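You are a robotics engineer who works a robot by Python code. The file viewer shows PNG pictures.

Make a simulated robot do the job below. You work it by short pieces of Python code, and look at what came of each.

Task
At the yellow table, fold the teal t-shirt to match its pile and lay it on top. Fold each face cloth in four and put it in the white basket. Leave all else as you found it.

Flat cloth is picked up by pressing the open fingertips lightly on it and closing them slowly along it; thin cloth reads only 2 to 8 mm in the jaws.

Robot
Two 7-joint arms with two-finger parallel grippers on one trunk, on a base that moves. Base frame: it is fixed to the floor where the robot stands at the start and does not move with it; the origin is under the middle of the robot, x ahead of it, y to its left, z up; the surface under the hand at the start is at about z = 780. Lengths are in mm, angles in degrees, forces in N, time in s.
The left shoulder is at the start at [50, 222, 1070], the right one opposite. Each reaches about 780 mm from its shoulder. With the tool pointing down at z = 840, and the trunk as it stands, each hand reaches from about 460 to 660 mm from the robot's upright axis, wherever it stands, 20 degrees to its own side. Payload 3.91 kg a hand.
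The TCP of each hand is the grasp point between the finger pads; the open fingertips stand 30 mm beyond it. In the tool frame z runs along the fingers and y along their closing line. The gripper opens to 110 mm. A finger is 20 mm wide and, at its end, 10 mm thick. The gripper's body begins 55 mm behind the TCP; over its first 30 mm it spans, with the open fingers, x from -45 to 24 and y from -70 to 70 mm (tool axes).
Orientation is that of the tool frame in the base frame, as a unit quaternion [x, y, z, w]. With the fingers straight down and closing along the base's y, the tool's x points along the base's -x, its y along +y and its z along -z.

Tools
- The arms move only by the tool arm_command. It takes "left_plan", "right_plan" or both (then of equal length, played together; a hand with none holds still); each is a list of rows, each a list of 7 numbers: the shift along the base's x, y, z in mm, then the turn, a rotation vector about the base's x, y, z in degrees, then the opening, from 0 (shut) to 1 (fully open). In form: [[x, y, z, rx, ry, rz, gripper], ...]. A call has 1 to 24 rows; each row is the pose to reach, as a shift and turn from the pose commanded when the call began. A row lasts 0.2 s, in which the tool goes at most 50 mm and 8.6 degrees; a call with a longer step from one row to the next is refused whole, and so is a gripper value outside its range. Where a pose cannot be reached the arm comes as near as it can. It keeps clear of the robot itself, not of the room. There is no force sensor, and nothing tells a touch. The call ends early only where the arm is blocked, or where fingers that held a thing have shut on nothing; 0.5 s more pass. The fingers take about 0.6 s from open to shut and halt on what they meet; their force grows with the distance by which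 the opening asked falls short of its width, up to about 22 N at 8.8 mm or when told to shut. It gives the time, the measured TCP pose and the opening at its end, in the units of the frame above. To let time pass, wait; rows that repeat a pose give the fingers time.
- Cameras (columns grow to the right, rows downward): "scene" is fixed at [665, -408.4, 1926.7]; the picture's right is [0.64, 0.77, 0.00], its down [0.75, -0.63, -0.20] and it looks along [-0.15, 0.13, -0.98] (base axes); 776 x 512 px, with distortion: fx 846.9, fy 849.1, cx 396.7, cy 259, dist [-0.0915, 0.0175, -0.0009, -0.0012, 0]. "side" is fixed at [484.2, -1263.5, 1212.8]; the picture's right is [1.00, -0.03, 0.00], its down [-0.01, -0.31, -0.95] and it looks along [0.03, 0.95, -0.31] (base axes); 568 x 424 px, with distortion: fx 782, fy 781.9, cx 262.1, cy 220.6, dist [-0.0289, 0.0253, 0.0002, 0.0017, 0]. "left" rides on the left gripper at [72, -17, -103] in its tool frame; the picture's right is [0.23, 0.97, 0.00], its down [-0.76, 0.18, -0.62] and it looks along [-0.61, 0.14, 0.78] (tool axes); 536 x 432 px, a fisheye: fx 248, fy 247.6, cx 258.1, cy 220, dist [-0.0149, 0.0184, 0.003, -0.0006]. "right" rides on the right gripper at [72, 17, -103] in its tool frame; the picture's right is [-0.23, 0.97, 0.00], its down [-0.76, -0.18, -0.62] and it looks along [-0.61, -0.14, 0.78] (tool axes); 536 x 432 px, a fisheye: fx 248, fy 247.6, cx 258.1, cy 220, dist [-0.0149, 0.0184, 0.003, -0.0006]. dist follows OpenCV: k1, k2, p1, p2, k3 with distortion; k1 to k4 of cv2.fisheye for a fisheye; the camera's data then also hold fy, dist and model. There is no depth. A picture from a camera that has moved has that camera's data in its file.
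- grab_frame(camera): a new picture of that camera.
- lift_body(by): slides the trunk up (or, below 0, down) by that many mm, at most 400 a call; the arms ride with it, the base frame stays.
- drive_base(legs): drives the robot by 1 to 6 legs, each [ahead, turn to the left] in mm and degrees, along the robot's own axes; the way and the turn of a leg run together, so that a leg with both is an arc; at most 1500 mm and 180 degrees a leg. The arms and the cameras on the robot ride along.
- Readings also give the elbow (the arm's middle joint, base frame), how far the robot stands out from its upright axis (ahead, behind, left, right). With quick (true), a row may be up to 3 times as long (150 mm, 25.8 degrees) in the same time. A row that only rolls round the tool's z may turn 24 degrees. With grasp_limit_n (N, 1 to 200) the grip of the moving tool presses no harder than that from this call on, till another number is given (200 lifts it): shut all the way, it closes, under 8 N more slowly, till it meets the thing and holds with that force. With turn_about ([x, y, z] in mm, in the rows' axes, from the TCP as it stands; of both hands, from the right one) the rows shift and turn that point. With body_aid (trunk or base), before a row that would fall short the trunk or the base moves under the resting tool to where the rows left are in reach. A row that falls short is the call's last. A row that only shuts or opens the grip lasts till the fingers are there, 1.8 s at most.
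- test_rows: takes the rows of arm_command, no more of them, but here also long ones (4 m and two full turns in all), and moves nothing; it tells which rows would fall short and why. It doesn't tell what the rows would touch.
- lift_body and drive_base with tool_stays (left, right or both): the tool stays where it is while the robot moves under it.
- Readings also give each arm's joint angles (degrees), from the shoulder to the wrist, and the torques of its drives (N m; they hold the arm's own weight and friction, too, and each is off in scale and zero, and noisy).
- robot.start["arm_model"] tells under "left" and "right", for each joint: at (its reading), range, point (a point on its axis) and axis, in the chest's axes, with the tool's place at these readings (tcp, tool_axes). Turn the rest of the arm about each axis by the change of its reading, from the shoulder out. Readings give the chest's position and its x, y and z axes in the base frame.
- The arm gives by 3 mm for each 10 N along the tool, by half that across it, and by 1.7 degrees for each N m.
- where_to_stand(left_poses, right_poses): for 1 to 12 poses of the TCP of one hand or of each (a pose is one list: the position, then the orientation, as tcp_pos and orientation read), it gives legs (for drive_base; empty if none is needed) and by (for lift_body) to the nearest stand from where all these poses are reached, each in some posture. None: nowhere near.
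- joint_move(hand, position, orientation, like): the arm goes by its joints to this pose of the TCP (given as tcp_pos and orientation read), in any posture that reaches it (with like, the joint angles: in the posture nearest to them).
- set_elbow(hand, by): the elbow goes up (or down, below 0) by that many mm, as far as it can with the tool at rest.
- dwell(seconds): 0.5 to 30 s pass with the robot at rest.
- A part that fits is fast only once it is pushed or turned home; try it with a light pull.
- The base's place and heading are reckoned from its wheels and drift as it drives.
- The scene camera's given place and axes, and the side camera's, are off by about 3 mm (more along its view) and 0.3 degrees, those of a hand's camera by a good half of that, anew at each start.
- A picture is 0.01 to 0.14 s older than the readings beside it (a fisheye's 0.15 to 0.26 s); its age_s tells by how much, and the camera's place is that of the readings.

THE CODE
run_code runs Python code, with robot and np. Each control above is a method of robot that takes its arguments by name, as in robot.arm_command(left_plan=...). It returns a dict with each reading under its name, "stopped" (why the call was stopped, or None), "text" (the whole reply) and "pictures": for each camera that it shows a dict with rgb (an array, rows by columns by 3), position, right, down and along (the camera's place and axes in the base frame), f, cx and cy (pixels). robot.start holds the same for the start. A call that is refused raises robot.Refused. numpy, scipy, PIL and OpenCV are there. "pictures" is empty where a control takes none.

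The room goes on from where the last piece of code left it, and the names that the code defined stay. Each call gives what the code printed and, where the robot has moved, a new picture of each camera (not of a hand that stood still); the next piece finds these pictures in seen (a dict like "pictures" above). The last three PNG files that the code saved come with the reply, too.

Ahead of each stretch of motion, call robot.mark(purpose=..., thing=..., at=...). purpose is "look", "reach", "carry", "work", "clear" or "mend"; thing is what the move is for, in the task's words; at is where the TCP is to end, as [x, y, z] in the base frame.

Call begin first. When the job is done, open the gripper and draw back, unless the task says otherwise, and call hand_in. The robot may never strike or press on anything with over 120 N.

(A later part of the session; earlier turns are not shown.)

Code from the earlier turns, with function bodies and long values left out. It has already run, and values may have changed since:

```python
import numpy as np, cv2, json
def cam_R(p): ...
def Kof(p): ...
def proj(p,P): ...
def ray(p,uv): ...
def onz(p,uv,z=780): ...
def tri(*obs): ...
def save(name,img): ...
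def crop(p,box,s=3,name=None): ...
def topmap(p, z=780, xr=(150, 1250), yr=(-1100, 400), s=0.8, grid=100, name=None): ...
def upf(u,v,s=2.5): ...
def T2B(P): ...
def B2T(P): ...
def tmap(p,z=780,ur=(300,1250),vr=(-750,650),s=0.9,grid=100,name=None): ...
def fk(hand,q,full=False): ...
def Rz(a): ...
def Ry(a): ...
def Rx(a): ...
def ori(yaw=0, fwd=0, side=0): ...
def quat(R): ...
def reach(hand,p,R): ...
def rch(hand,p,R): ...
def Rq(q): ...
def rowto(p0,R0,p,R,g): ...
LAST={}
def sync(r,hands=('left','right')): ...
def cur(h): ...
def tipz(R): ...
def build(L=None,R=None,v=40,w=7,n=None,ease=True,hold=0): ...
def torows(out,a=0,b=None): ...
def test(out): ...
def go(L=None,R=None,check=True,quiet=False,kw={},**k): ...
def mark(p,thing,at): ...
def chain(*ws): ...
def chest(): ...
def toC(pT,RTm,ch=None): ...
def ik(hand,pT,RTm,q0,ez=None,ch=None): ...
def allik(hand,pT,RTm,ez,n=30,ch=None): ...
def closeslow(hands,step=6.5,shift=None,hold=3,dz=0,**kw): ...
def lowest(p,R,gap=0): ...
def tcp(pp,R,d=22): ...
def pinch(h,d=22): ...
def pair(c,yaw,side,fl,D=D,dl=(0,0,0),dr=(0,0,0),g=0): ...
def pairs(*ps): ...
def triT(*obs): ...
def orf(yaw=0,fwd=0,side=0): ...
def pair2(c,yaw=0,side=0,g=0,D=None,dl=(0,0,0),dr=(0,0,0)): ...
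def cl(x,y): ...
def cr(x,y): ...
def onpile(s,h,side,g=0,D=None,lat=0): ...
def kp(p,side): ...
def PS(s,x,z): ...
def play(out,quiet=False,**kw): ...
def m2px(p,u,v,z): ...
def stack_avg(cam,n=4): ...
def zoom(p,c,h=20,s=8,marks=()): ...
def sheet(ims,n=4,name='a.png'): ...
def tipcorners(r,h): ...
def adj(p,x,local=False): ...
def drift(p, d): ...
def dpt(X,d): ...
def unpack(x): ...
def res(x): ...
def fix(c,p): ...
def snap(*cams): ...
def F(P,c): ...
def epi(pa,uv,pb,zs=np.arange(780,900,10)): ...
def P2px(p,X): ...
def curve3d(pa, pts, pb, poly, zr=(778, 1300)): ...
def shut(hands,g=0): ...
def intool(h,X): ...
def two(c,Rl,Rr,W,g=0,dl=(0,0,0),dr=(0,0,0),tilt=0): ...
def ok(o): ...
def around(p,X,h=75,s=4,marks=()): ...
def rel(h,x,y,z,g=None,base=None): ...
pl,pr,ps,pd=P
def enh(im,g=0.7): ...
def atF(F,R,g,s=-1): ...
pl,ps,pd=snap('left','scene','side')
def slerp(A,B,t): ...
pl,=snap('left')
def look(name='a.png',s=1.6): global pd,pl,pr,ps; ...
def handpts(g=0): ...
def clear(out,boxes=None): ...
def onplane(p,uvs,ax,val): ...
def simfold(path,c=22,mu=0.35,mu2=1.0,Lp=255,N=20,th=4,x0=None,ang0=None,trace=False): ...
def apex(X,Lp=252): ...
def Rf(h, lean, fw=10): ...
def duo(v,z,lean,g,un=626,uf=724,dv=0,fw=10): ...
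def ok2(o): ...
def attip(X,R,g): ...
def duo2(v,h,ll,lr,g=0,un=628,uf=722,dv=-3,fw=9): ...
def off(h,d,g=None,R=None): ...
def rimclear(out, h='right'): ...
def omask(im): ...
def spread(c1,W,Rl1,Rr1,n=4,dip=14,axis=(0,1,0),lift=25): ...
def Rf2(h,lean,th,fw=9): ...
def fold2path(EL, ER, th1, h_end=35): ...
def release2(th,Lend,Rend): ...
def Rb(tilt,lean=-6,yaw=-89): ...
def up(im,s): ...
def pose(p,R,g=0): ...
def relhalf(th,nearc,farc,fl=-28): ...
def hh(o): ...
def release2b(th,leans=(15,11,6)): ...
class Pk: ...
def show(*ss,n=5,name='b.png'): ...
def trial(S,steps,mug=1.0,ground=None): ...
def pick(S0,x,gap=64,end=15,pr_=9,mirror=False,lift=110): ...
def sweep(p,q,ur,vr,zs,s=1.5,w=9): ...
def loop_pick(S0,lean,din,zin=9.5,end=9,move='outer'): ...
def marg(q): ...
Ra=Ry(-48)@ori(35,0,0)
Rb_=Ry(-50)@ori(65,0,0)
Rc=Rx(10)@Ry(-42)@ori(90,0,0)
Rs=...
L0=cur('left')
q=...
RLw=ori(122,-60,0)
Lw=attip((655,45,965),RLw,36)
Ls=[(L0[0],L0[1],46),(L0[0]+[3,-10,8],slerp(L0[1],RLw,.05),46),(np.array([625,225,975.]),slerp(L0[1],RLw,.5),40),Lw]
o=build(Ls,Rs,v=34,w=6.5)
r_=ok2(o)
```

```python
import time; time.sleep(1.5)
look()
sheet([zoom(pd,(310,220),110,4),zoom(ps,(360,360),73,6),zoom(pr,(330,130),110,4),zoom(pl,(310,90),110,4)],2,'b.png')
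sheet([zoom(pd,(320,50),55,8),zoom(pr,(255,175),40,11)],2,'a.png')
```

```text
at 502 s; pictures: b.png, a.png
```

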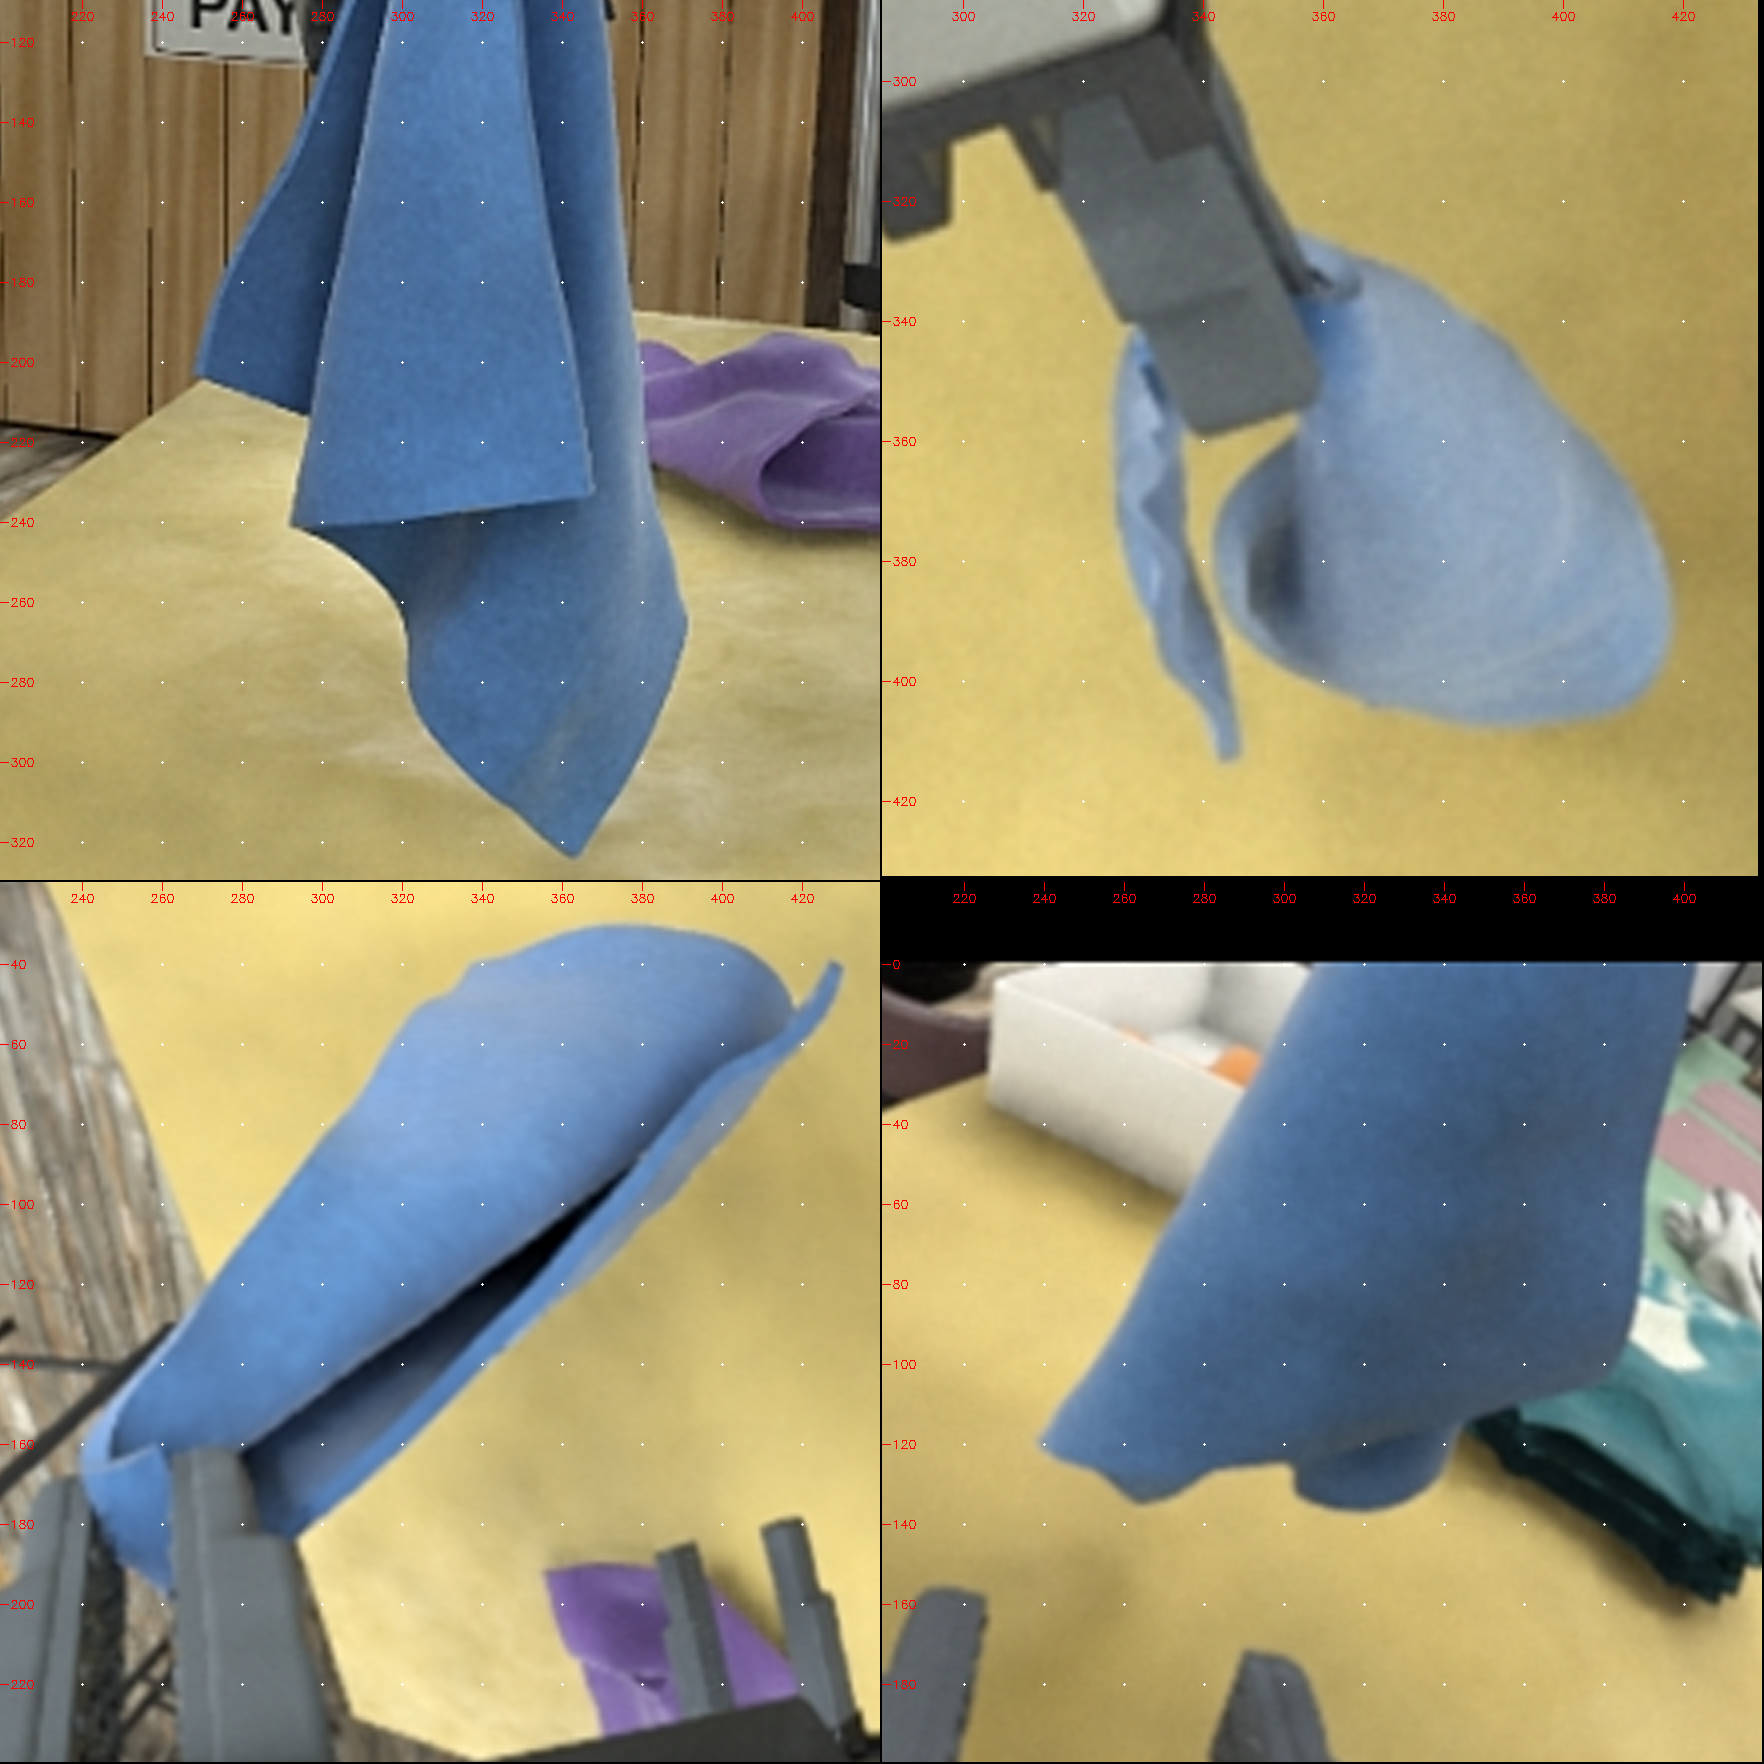

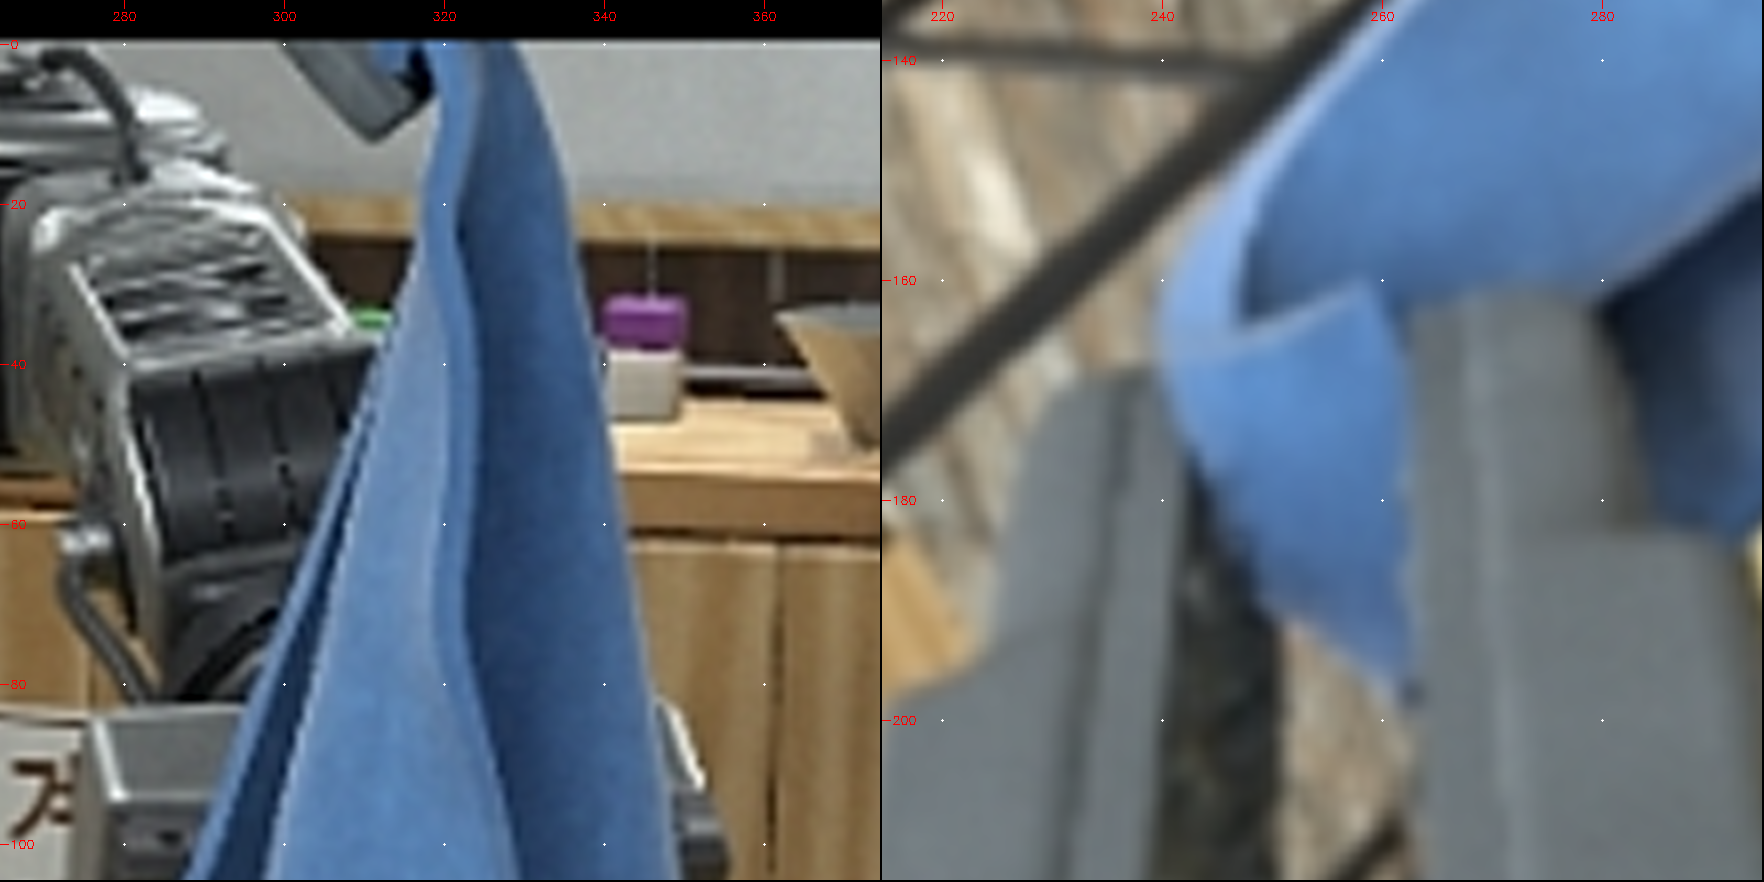

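```python
D_,e=triT((pd,(249.5,204)),(pr,(428.5,39.5))); print('D',D_,e,P2px(ps,D_),P2px(pl,D_))
print('B',triT((pd,(347.5,233)),(ps,(344,413))))
print('bottom',triT((pd,(343,324)),(pl,(265,134))))
Eup=curve3d(pd,[(251,192),(256,178),(263,165),(272,151),(283,120),(295,85)],pr,[(428.5,39.5),(424,51),(412,61),(398,70),(384,86),(365,110),(340,138),(310,168),(293,183)]); print(Eup)
Elo=curve3d(pd,[(258,207),(268,210),(276,213)],pr,[(428.5,41),(421,55),(416,64),(408,76),(398,86),(380,104),(362,121)]); print(Elo)
print(B2T(pd['position']),B2T(ps['position']))
```

```text
D [ 620.1 -153.4  947.7] [[0.8, -0.2], [0.8, -0.3]] [[315.58964146 314.45785072]] [[381.26677684 106.36843264]]
B (array([ 737.7, -153.3,  927.1]), [[0.0, -0.0], [-0.0, 0.0]])
bottom (array([ 731.7, -126.8,  802.2]), [[1.8, -0.1], [1.2, 0.6]])
[[ 6.2060e+02 -1.5280e+02  9.6190e+02  2.0000e-01]
 [ 6.2400e+02 -1.4570e+02  9.7730e+02  3.0000e-01]
 [ 6.3080e+02 -1.4100e+02  9.9240e+02  1.0000e-01]
 [ 6.4010e+02 -1.3650e+02  1.0088e+03  3.0000e-01]
 [ 6.5040e+02 -1.2910e+02  1.0443e+03  3.0000e-01]
 [ 6.6030e+02 -1.1810e+02  1.0832e+03  6.0000e-01]]
[[ 6.257e+02 -1.437e+02  9.418e+02  3.000e-01]
 [ 6.331e+02 -1.301e+02  9.350e+02  2.000e-01]
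 [ 6.394e+02 -1.196e+02  9.290e+02  0.000e+00]]
[ 952.89235448 -958.95949305 1211.6583418 ] [ 775.85891346 -104.29736253 1927.73055487]
at 502 s; pictures: none, as the robot has not moved
```

```python
Rd=Rx(12)@Ry(-36)@ori(8,0,0)
Rs=[pose((712,-125,1180),Rd)]
o=build(None,Rs,v=30,w=7); r_=ok2(o); print(r_,ik('right',Rs[0][0],Rd,np.array(LAST['right_joint angles'])))
if r_[0]:
    mark('mend','blue face cloth',tuple(Rs[-1][0]))
    go(None,Rs,v=30,w=7); time.sleep(2.5)
    look()
    sheet([zoom(pd,(330,220),110,4),zoom(ps,(380,370),73,6),zoom(pr,(280,110),110,4),zoom(pl,(310,90),110,4)],2,'b.png')
```

```text
(True, '14 rows: every row is in reach') (array([117.99388712,  28.83015086, -71.39126196,  93.68313364,
        88.38564563, -95.19826507,  61.19693613]), np.float64(0.00010888395630658348), array([ 504.87107929, -396.96275792, 1203.97112068]))
14 rows: every row is in reach
t=507.3 stopped=None
left: T[641.   67.5 980.2] err[-0.2  0.4  0.2] z[ 0.46 -0.74 -0.5 ] y[-0.85 -0.53 -0.  ] gap 37.4 q[107.0, 71.7, -107.7, 134.0, -98.1, 25.6, 12.4] elb[ 407.  455. 1098.] tq[8.38, -2.56, 6.26, -0.11, -0.16, -0.49, -0.17]
right: T[ 698.5 -128.5 1197.9] err[-0.5  0.2  0.5] z[ 0.59  0.16 -0.79] y[-0.11  0.99  0.12] gap 9.0 q[117.5, 28.4, -70.4, 93.5, 87.9, -96.2, 61.0] elb[ 507. -396. 1202.] tq[12.17, -0.44, 4.93, -2.43, -0.39, 0.41, -0.08]
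base T[234.7 -39.9] hd -2.2 chest z 1070.9
at 510 s; pictures: scene, right, side, b.png
```

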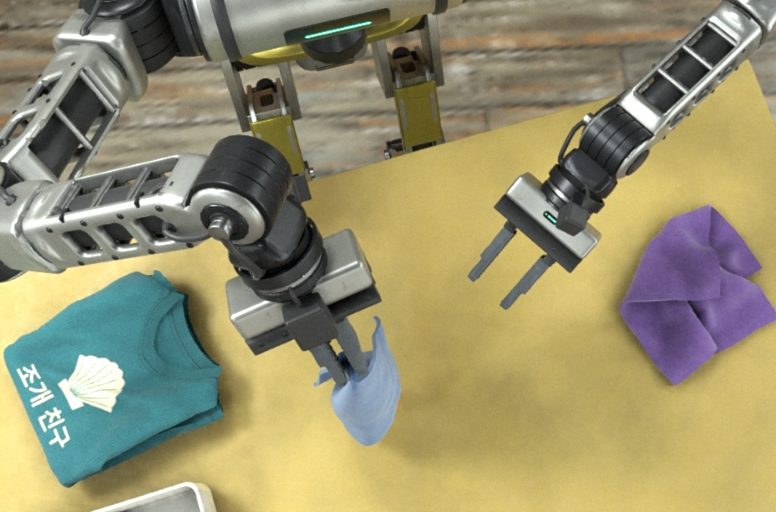

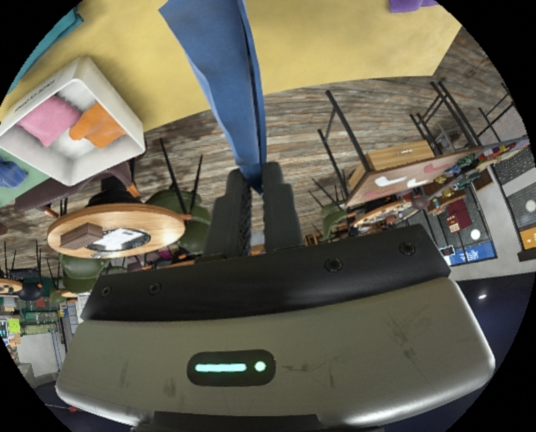

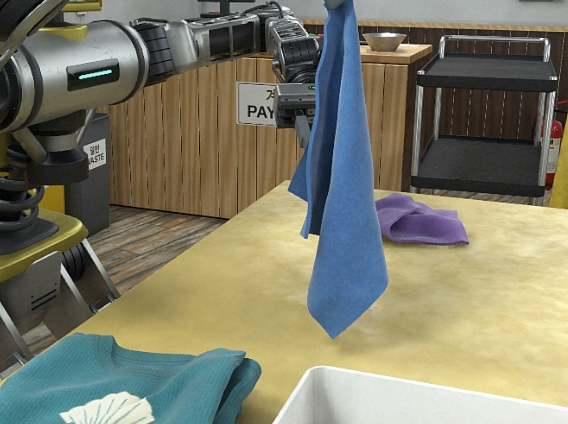

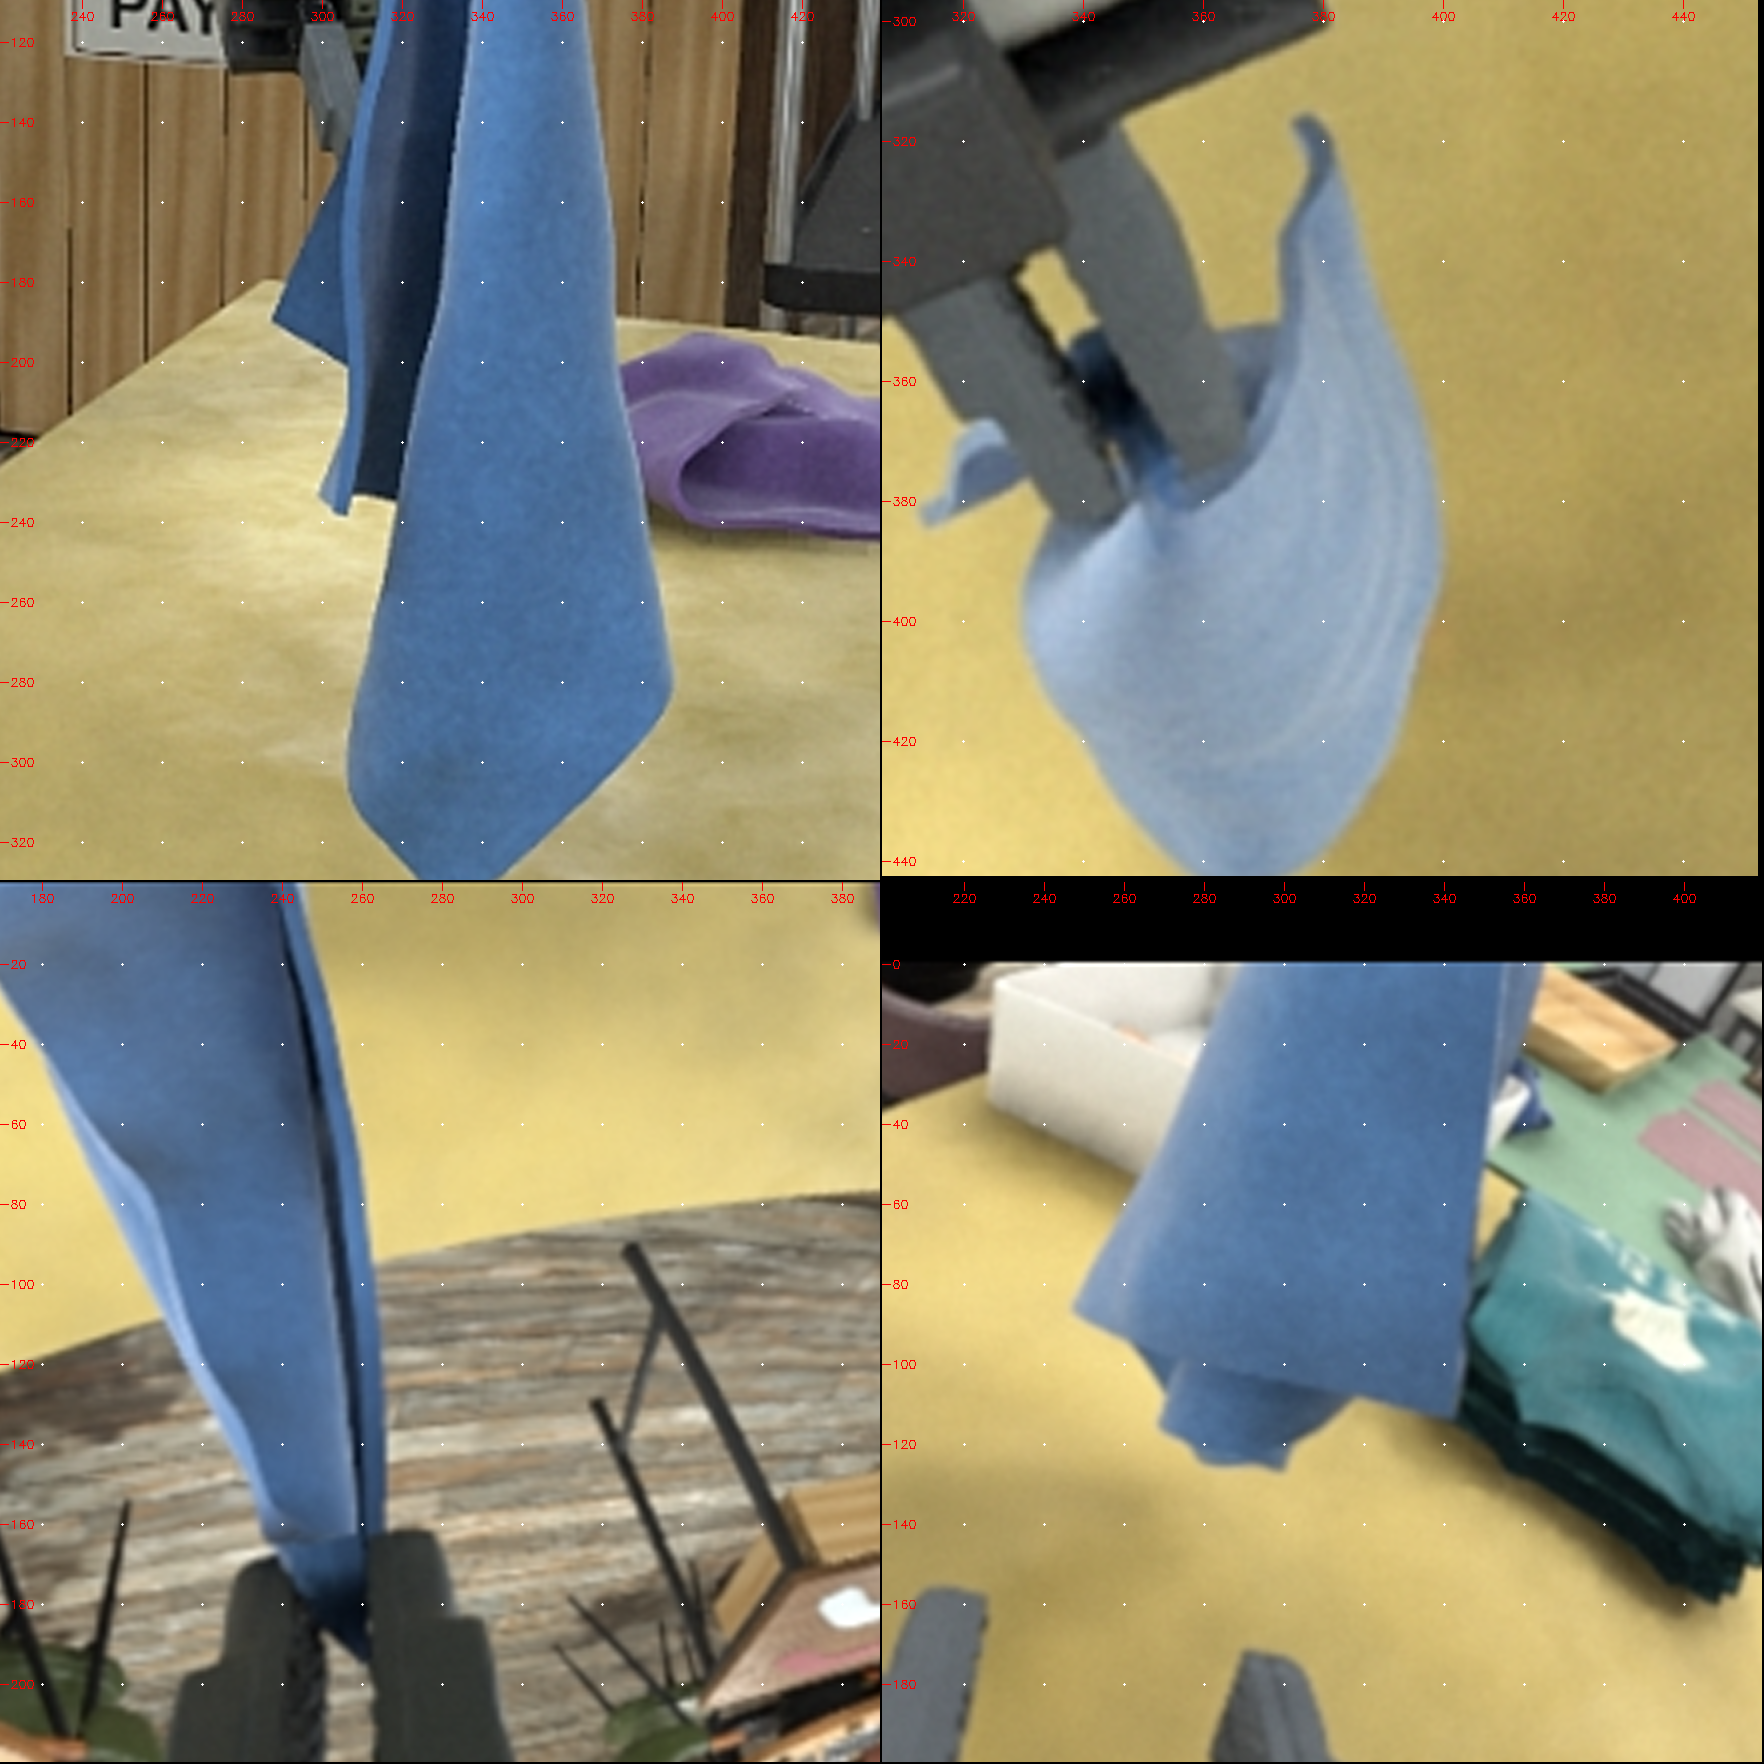

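```python
D_,e=triT((pd,(287.5,189.5)),(ps,(376,317)),(pl,(343,113))); print('D',D_,e)
Eup=curve3d(pd,[(292,177),(297,166),(303,155)],pl,[(343,113),(345,97),(346,80),(349,60),(352,30),(354,5)]); print(Eup)
Elo=curve3d(pd,[(296,195),(305,200)],pl,[(343,113),(330,111),(316,108),(300,104),(280,99)]); print(Elo)
for az,dn in ((0,28),(-10,28),(8,30),(0,35)):
    Rl=ori(180+az,-(90-dn),0); tp=D_+Rl@np.array([14,0,25.]); 
    print(az,dn,[ (q.round().astype(int).tolist(),round(e,1)) for q,e,el in (ik('left',attip(tp-d*Rl[:,2],Rl,0)[0],Rl,np.array([110,30,-100,130,-110,80,30.])) for d in (0,50))])
```

```text
D [644.  -86.9 950.1] [[1.5, 0.0], [-0.0, 0.8], [2.3, 1.3]]
[[ 6.421e+02 -7.130e+01  9.621e+02  3.500e+00]
 [ 6.427e+02 -5.470e+01  9.723e+02  9.000e-01]
 [ 6.518e+02 -5.890e+01  9.882e+02  0.000e+00]]
[[ 6.535e+02 -8.790e+01  9.445e+02  1.000e-01]
 [ 6.646e+02 -8.600e+01  9.388e+02  2.000e-01]]
0 28 [([91, 5, -94, 120, -149, 111, 107], np.float64(0.0)), ([102, 1, -95, 125, -135, 114, 118], np.float64(0.0))]
-10 28 [([90, 11, -93, 125, -153, 102, 100], np.float64(0.0)), ([93, 9, -90, 132, -147, 111, 104], np.float64(0.0))]
8 30 [([95, 1, -95, 114, -141, 114, 114], np.float64(0.0)), ([107, -4, -97, 118, -125, 114, 126], np.float64(0.0))]
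0 35 [([94, 6, -92, 118, -139, 107, 107], np.float64(0.0)), ([99, 3, -89, 123, -131, 113, 112], np.float64(0.0))]
at 510 s; pictures: none, as the robot has not moved
```

```python
RLg=ori(180-16,-62,0); tp=D_+RLg@np.array([14,0,25.])+[1,5,0]
L0=cur('left')
Ls=[attip((628,-12,975),slerp(L0[1],RLg,.55),38),attip(tp-52*RLg[:,2],RLg,38)]
o=build(Ls+[attip(tp,RLg,38)],None,v=25,w=6); r_=ok2(o); print(r_)
o2={'left':o['left'],'right':[cur('right')]*len(o['left'])}; print(hh(o2))
if r_[0]:
    mark('mend','blue face cloth',tuple(Ls[-1][0]))
    go(Ls,None,v=25,w=6)
    look()
    sheet([zoom(pd,(290,180),55,8),zoom(ps,(380,320),55,8),zoom(pl,(265,130),110,4)],2,'b.png')
```

```text
(False, '11 rows: left hand would fall short: row 3, 4, 5, 6, 7, 8, 9 (row 3: joint 4 at its end (1 is at the shoulder); short by 10.0 mm and 3.0 degrees; another posture of the a')
100
at 513 s; pictures: scene, side
```

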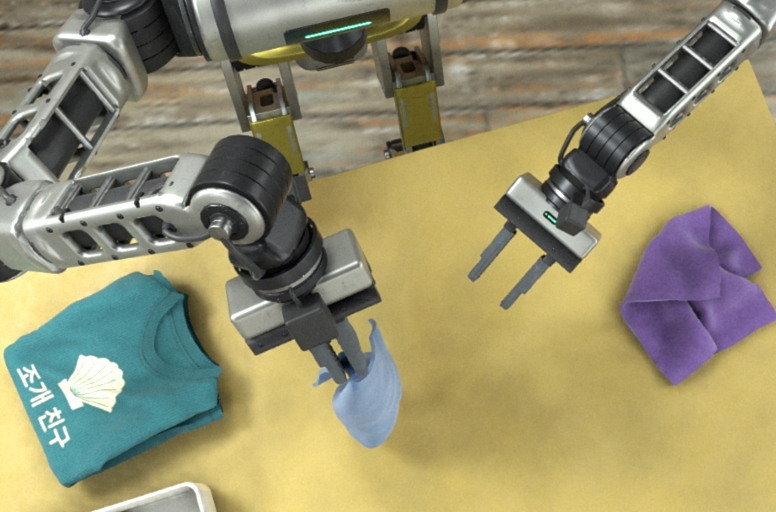

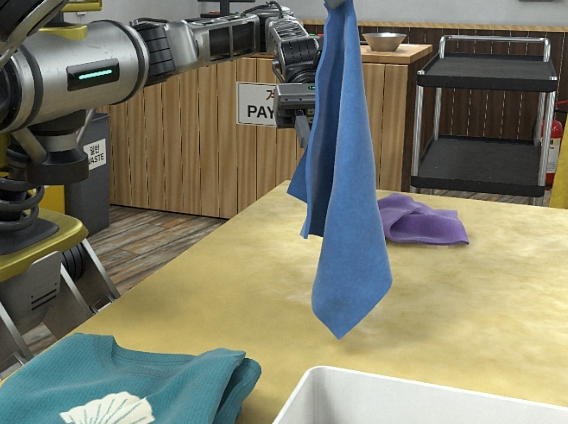

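```python
sh=np.array([40,0,0.]); tp=D_+sh+RLg@np.array([14,0,25.])+[1,2,0]
Ls=[attip((657,-25,972),slerp(L0[1],RLg,.42),38),attip(tp-58*RLg[:,2],RLg,38)]
Rs=[off('right',sh*.7),off('right',sh)]
o=build(Ls+[attip(tp,RLg,38)],Rs+Rs[-1:],v=25,w=6); r_=ok2(o); print(r_,hh(o))
if r_[0]:
    mark('mend','blue face cloth',tuple(Ls[-1][0]))
    go(Ls,Rs,v=25,w=6); time.sleep(2)
    look()
    sheet([zoom(pd,(320,180),55,8),zoom(ps,(385,345),55,8),zoom(pl,(265,130),110,4)],2,'b.png')
```

```text
(True, '11 rows: every row is in reach') 99
9 rows: every row is in reach
t=515.8 stopped=None
left: T[637.3 -71.7 992.2] err[-0.5 -0.3  0.2] z[ 0.85 -0.24 -0.47] y[-0.28 -0.96 -0.  ] gap 37.4 q[97.6, 17.5, -93.4, 130.9, -146.2, 95.2, 99.0] elb[ 579.  243. 1108.] tq[12.17, 0.18, 6.2, -0.49, -0.85, 0.36, -0.19]
right: T[ 738.8 -128.6 1197.6] err[-0.2  0.1  0.2] z[ 0.59  0.17 -0.79] y[-0.11  0.99  0.13] gap 9.0 q[116.7, 25.7, -72.8, 84.6, 86.0, -92.8, 54.9] elb[ 514. -383. 1200.] tq[12.63, 0.35, 5.18, -1.44, -0.46, 0.59, -0.09]
base T[234.7 -39.9] hd -2.2 chest z 1070.7
at 518 s; pictures: scene, right, left, side, b.png
```

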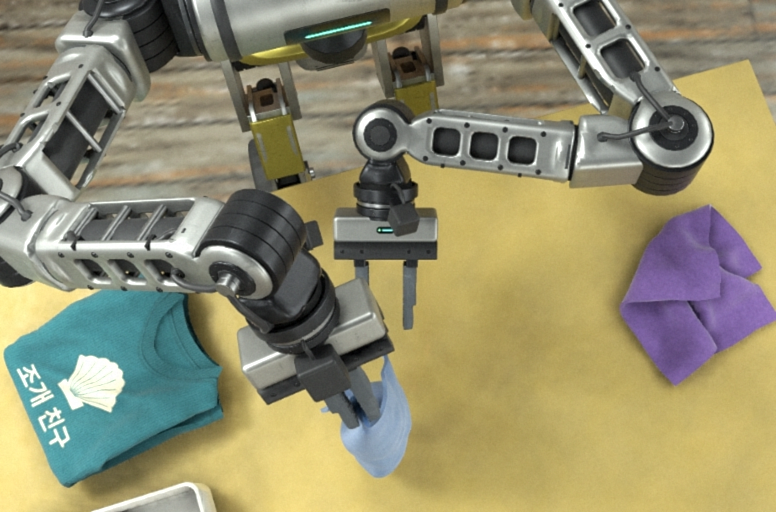

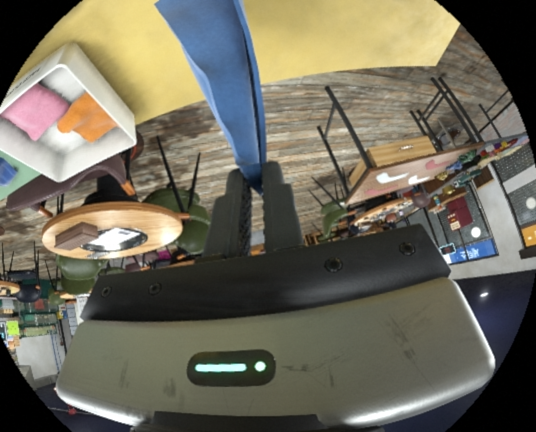

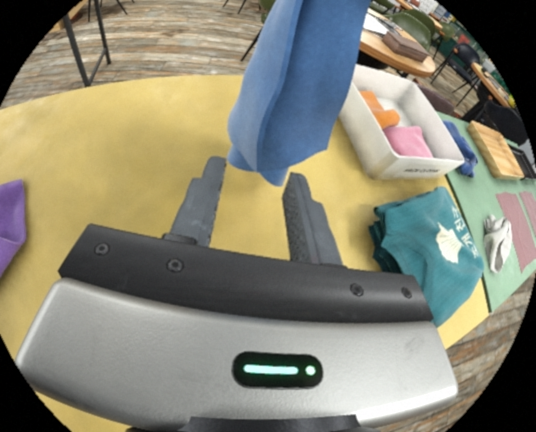

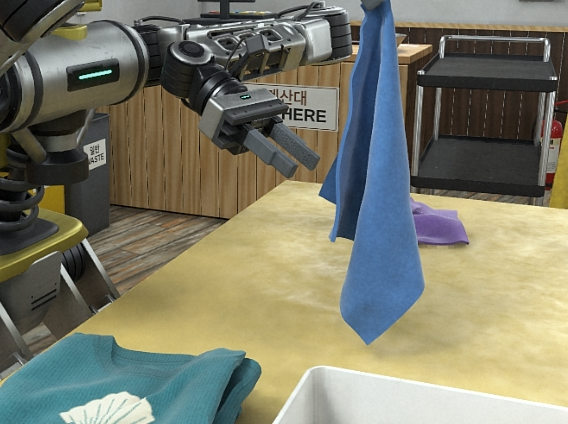

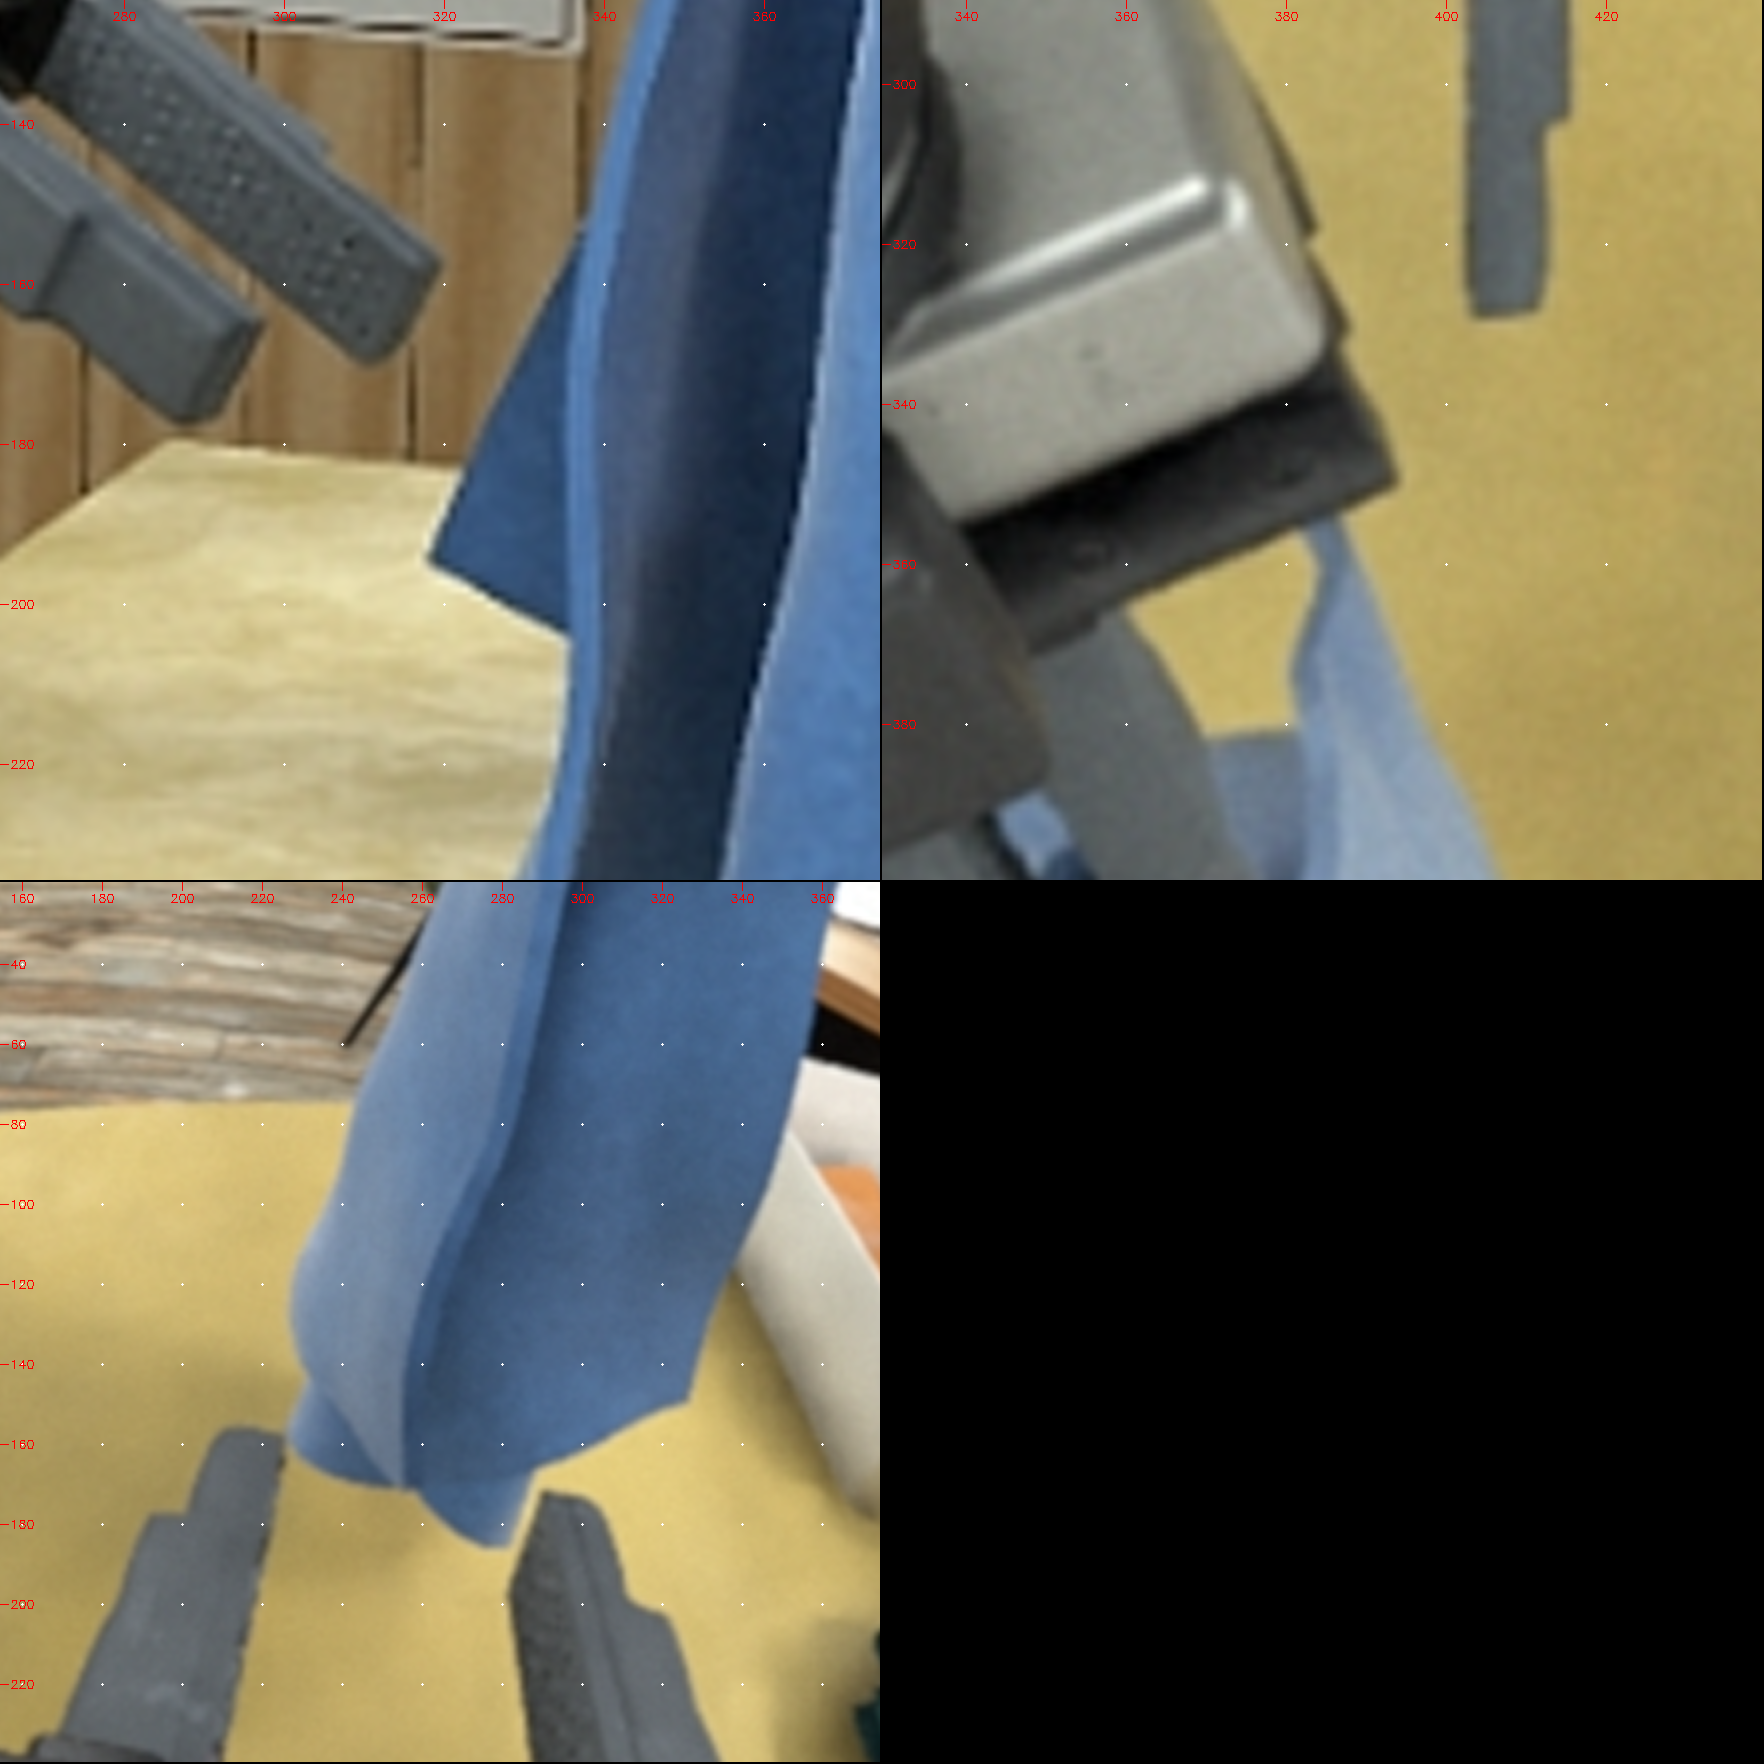

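```python
D_,e=triT((pd,(318,194.5)),(pl,(257,170))); print('D',D_,e,intool('left',D_))
Eup=curve3d(pd,[(323,182),(330,168),(336,156)],pl,[(257,170),(258,145),(263,120),(272,100),(281,78),(287,50)]); print(intool('left',Eup))
Elo=curve3d(pd,[(326,199),(335,204)],pl,[(256,170),(248,162),(240,152),(232,144)]); print(intool('left',Elo))
d=intool('left',D_)[0]; tgt=rel('left',d[0]+14,d[1]-3,d[2]-6,38); print(tgt[0]-cur('left')[0])
```

```text
D [685.2 -90.5 950.6] [[2.3, -1.1], [1.7, 3.6]] [[-12.7   5.3  64.3]]
[[-0.3  1.4 58.8]
 [19.1 -1.5 56.8]
 [36.7 -1.4 56.4]]
[[-14.7   3.5  73.6]
 [-15.2  -1.9  84.7]]
[ 49.43446236 -16.56779268 -26.22236024]
at 518 s; pictures: none, as the robot has not moved
```

```python
tgt=rel('left',d[0]+14,d[1]-4,d[2]-9,34)
mark('mend','blue face cloth',tuple(tgt[0]))
go([tgt],None,v=20,w=6,quiet=True)
closeslow(['left'],step=14,hold=1)
look()
sheet([zoom(pd,(330,185),55,8),zoom(pl,(260,170),55,8)],2,'b.png')
```

```text
5 rows: every row is in reach
t=529.7 stopped=None
left: T[685.3 -85.9 966.9] err[ 0.3  0.4 -0.3] z[ 0.85 -0.24 -0.47] y[-0.28 -0.96 -0.  ] gap 4.1 q[94.2, 17.2, -96.6, 121.0, -151.4, 86.4, 95.5] elb[ 581.  241. 1090.] tq[12.64, -0.4, 6.83, -0.03, -0.9, 0.45, -0.11]
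right: T[ 738.9 -128.8 1197.4] err[-0.1 -0.1 -0. ] z[ 0.59  0.17 -0.79] y[-0.11  0.98  0.13] gap 9.0 q[116.7, 25.7, -72.8, 84.6, 86.0, -92.7, 54.9] elb[ 514. -383. 1200.] tq[12.64, 0.1, 5.16, -1.84, -0.39, 0.54, -0.09]
base T[234.7 -39.9] hd -2.2 chest z 1070.7
at 530 s; pictures: scene, left, side, b.png
```

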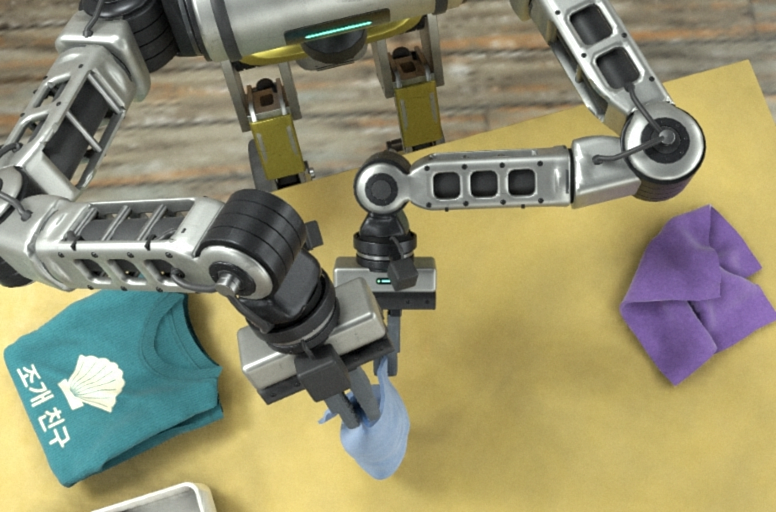

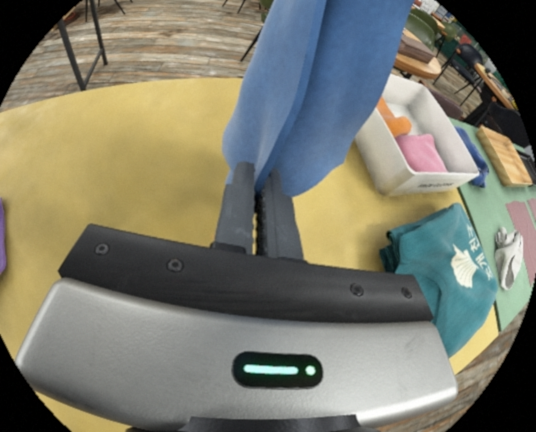

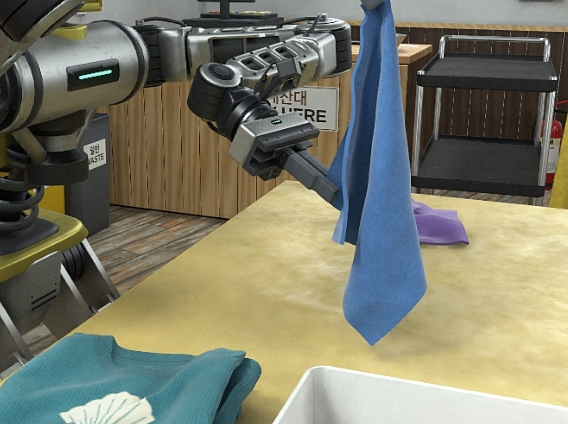

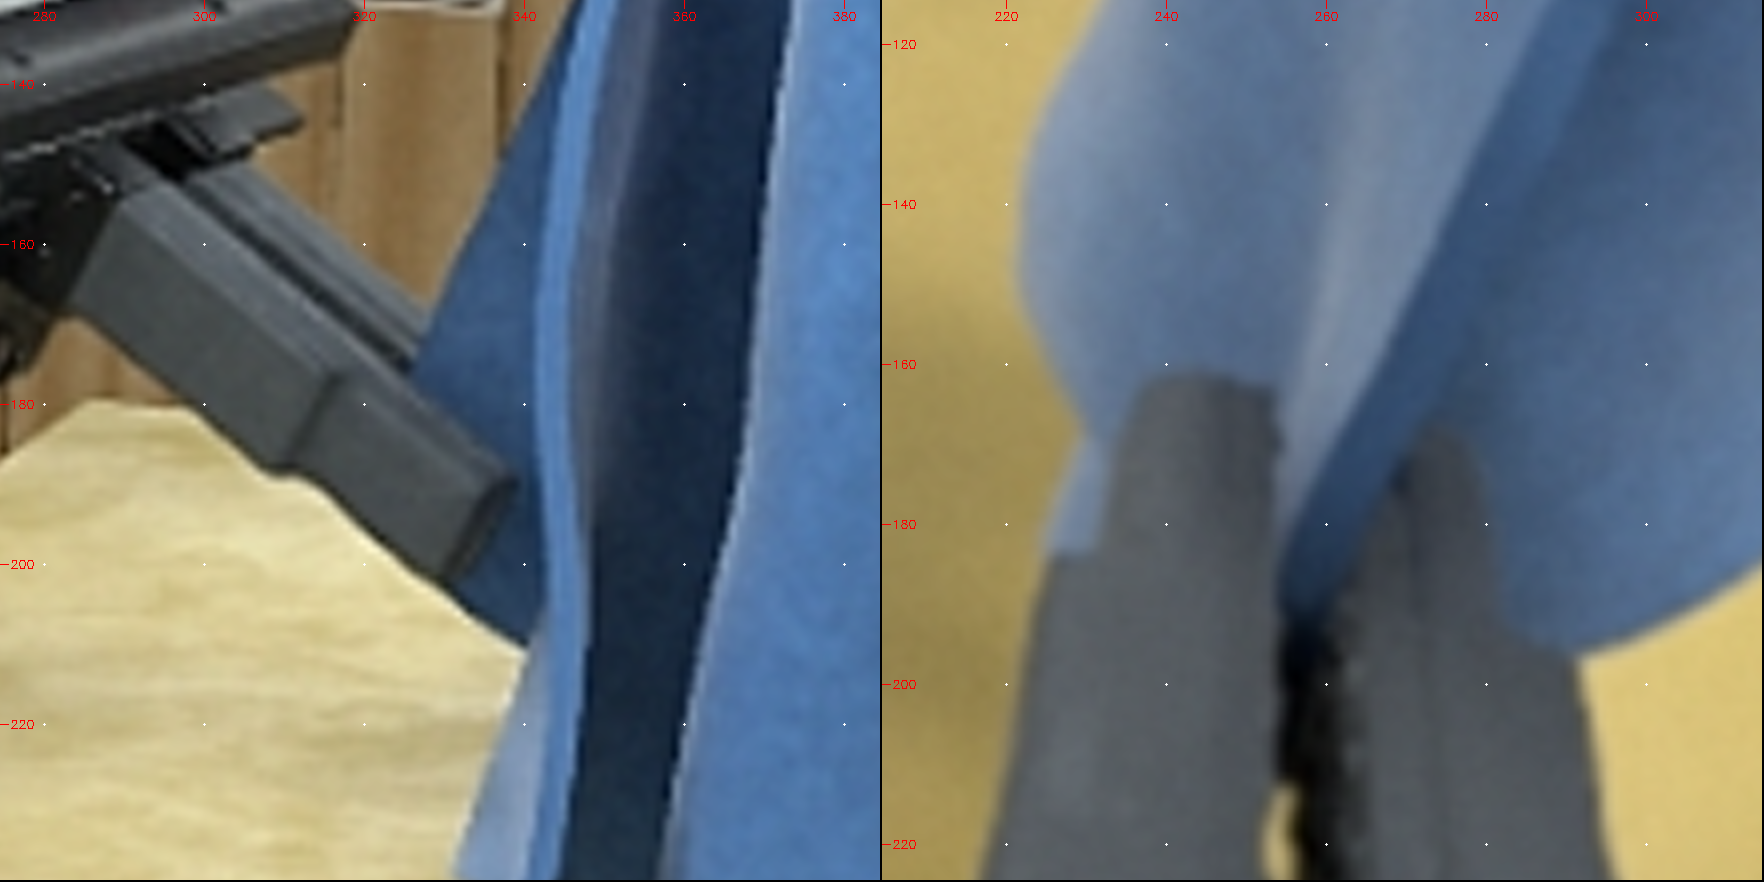

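```python
Rl0=ori(90,-6,0); Rr0=ori(90,6,0)
print(pinch('left'),pinch('right'),np.linalg.norm(pinch('left')-pinch('right')))
Ls,Rs=spread((608,-10,1062),236,Ry(-12)@Rl0,Ry(-12)@Rr0,dip=16,lift=15)
o=build(Ls,Rs,v=26,w=5.5); print(len(o['left']),ok2(o),hh(o),clear(o))
print([round(np.linalg.norm((a[0]+22*a[1][:,2])-(b[0]+22*b[1][:,2]))) for a,b in zip(o['left'],o['right'])])
```

```text
[703.68336732 -91.60975864 956.89565482] [ 752. -125. 1180.] 230.70534031168057
18 (True, '18 rows: every row is in reach') 89 {'left': {'tipz': 947, 'bodyz': 957, 'pile': 191, 'basket': 269}, 'right': {'tipz': 1051, 'bodyz': 1120, 'pile': 245, 'basket': 311}}
[229, 226, 223, 222, 220, 219, 218, 217, 217, 218, 219, 221, 223, 226, 229, 232, 234, 236]
at 530 s; pictures: scene, side
```

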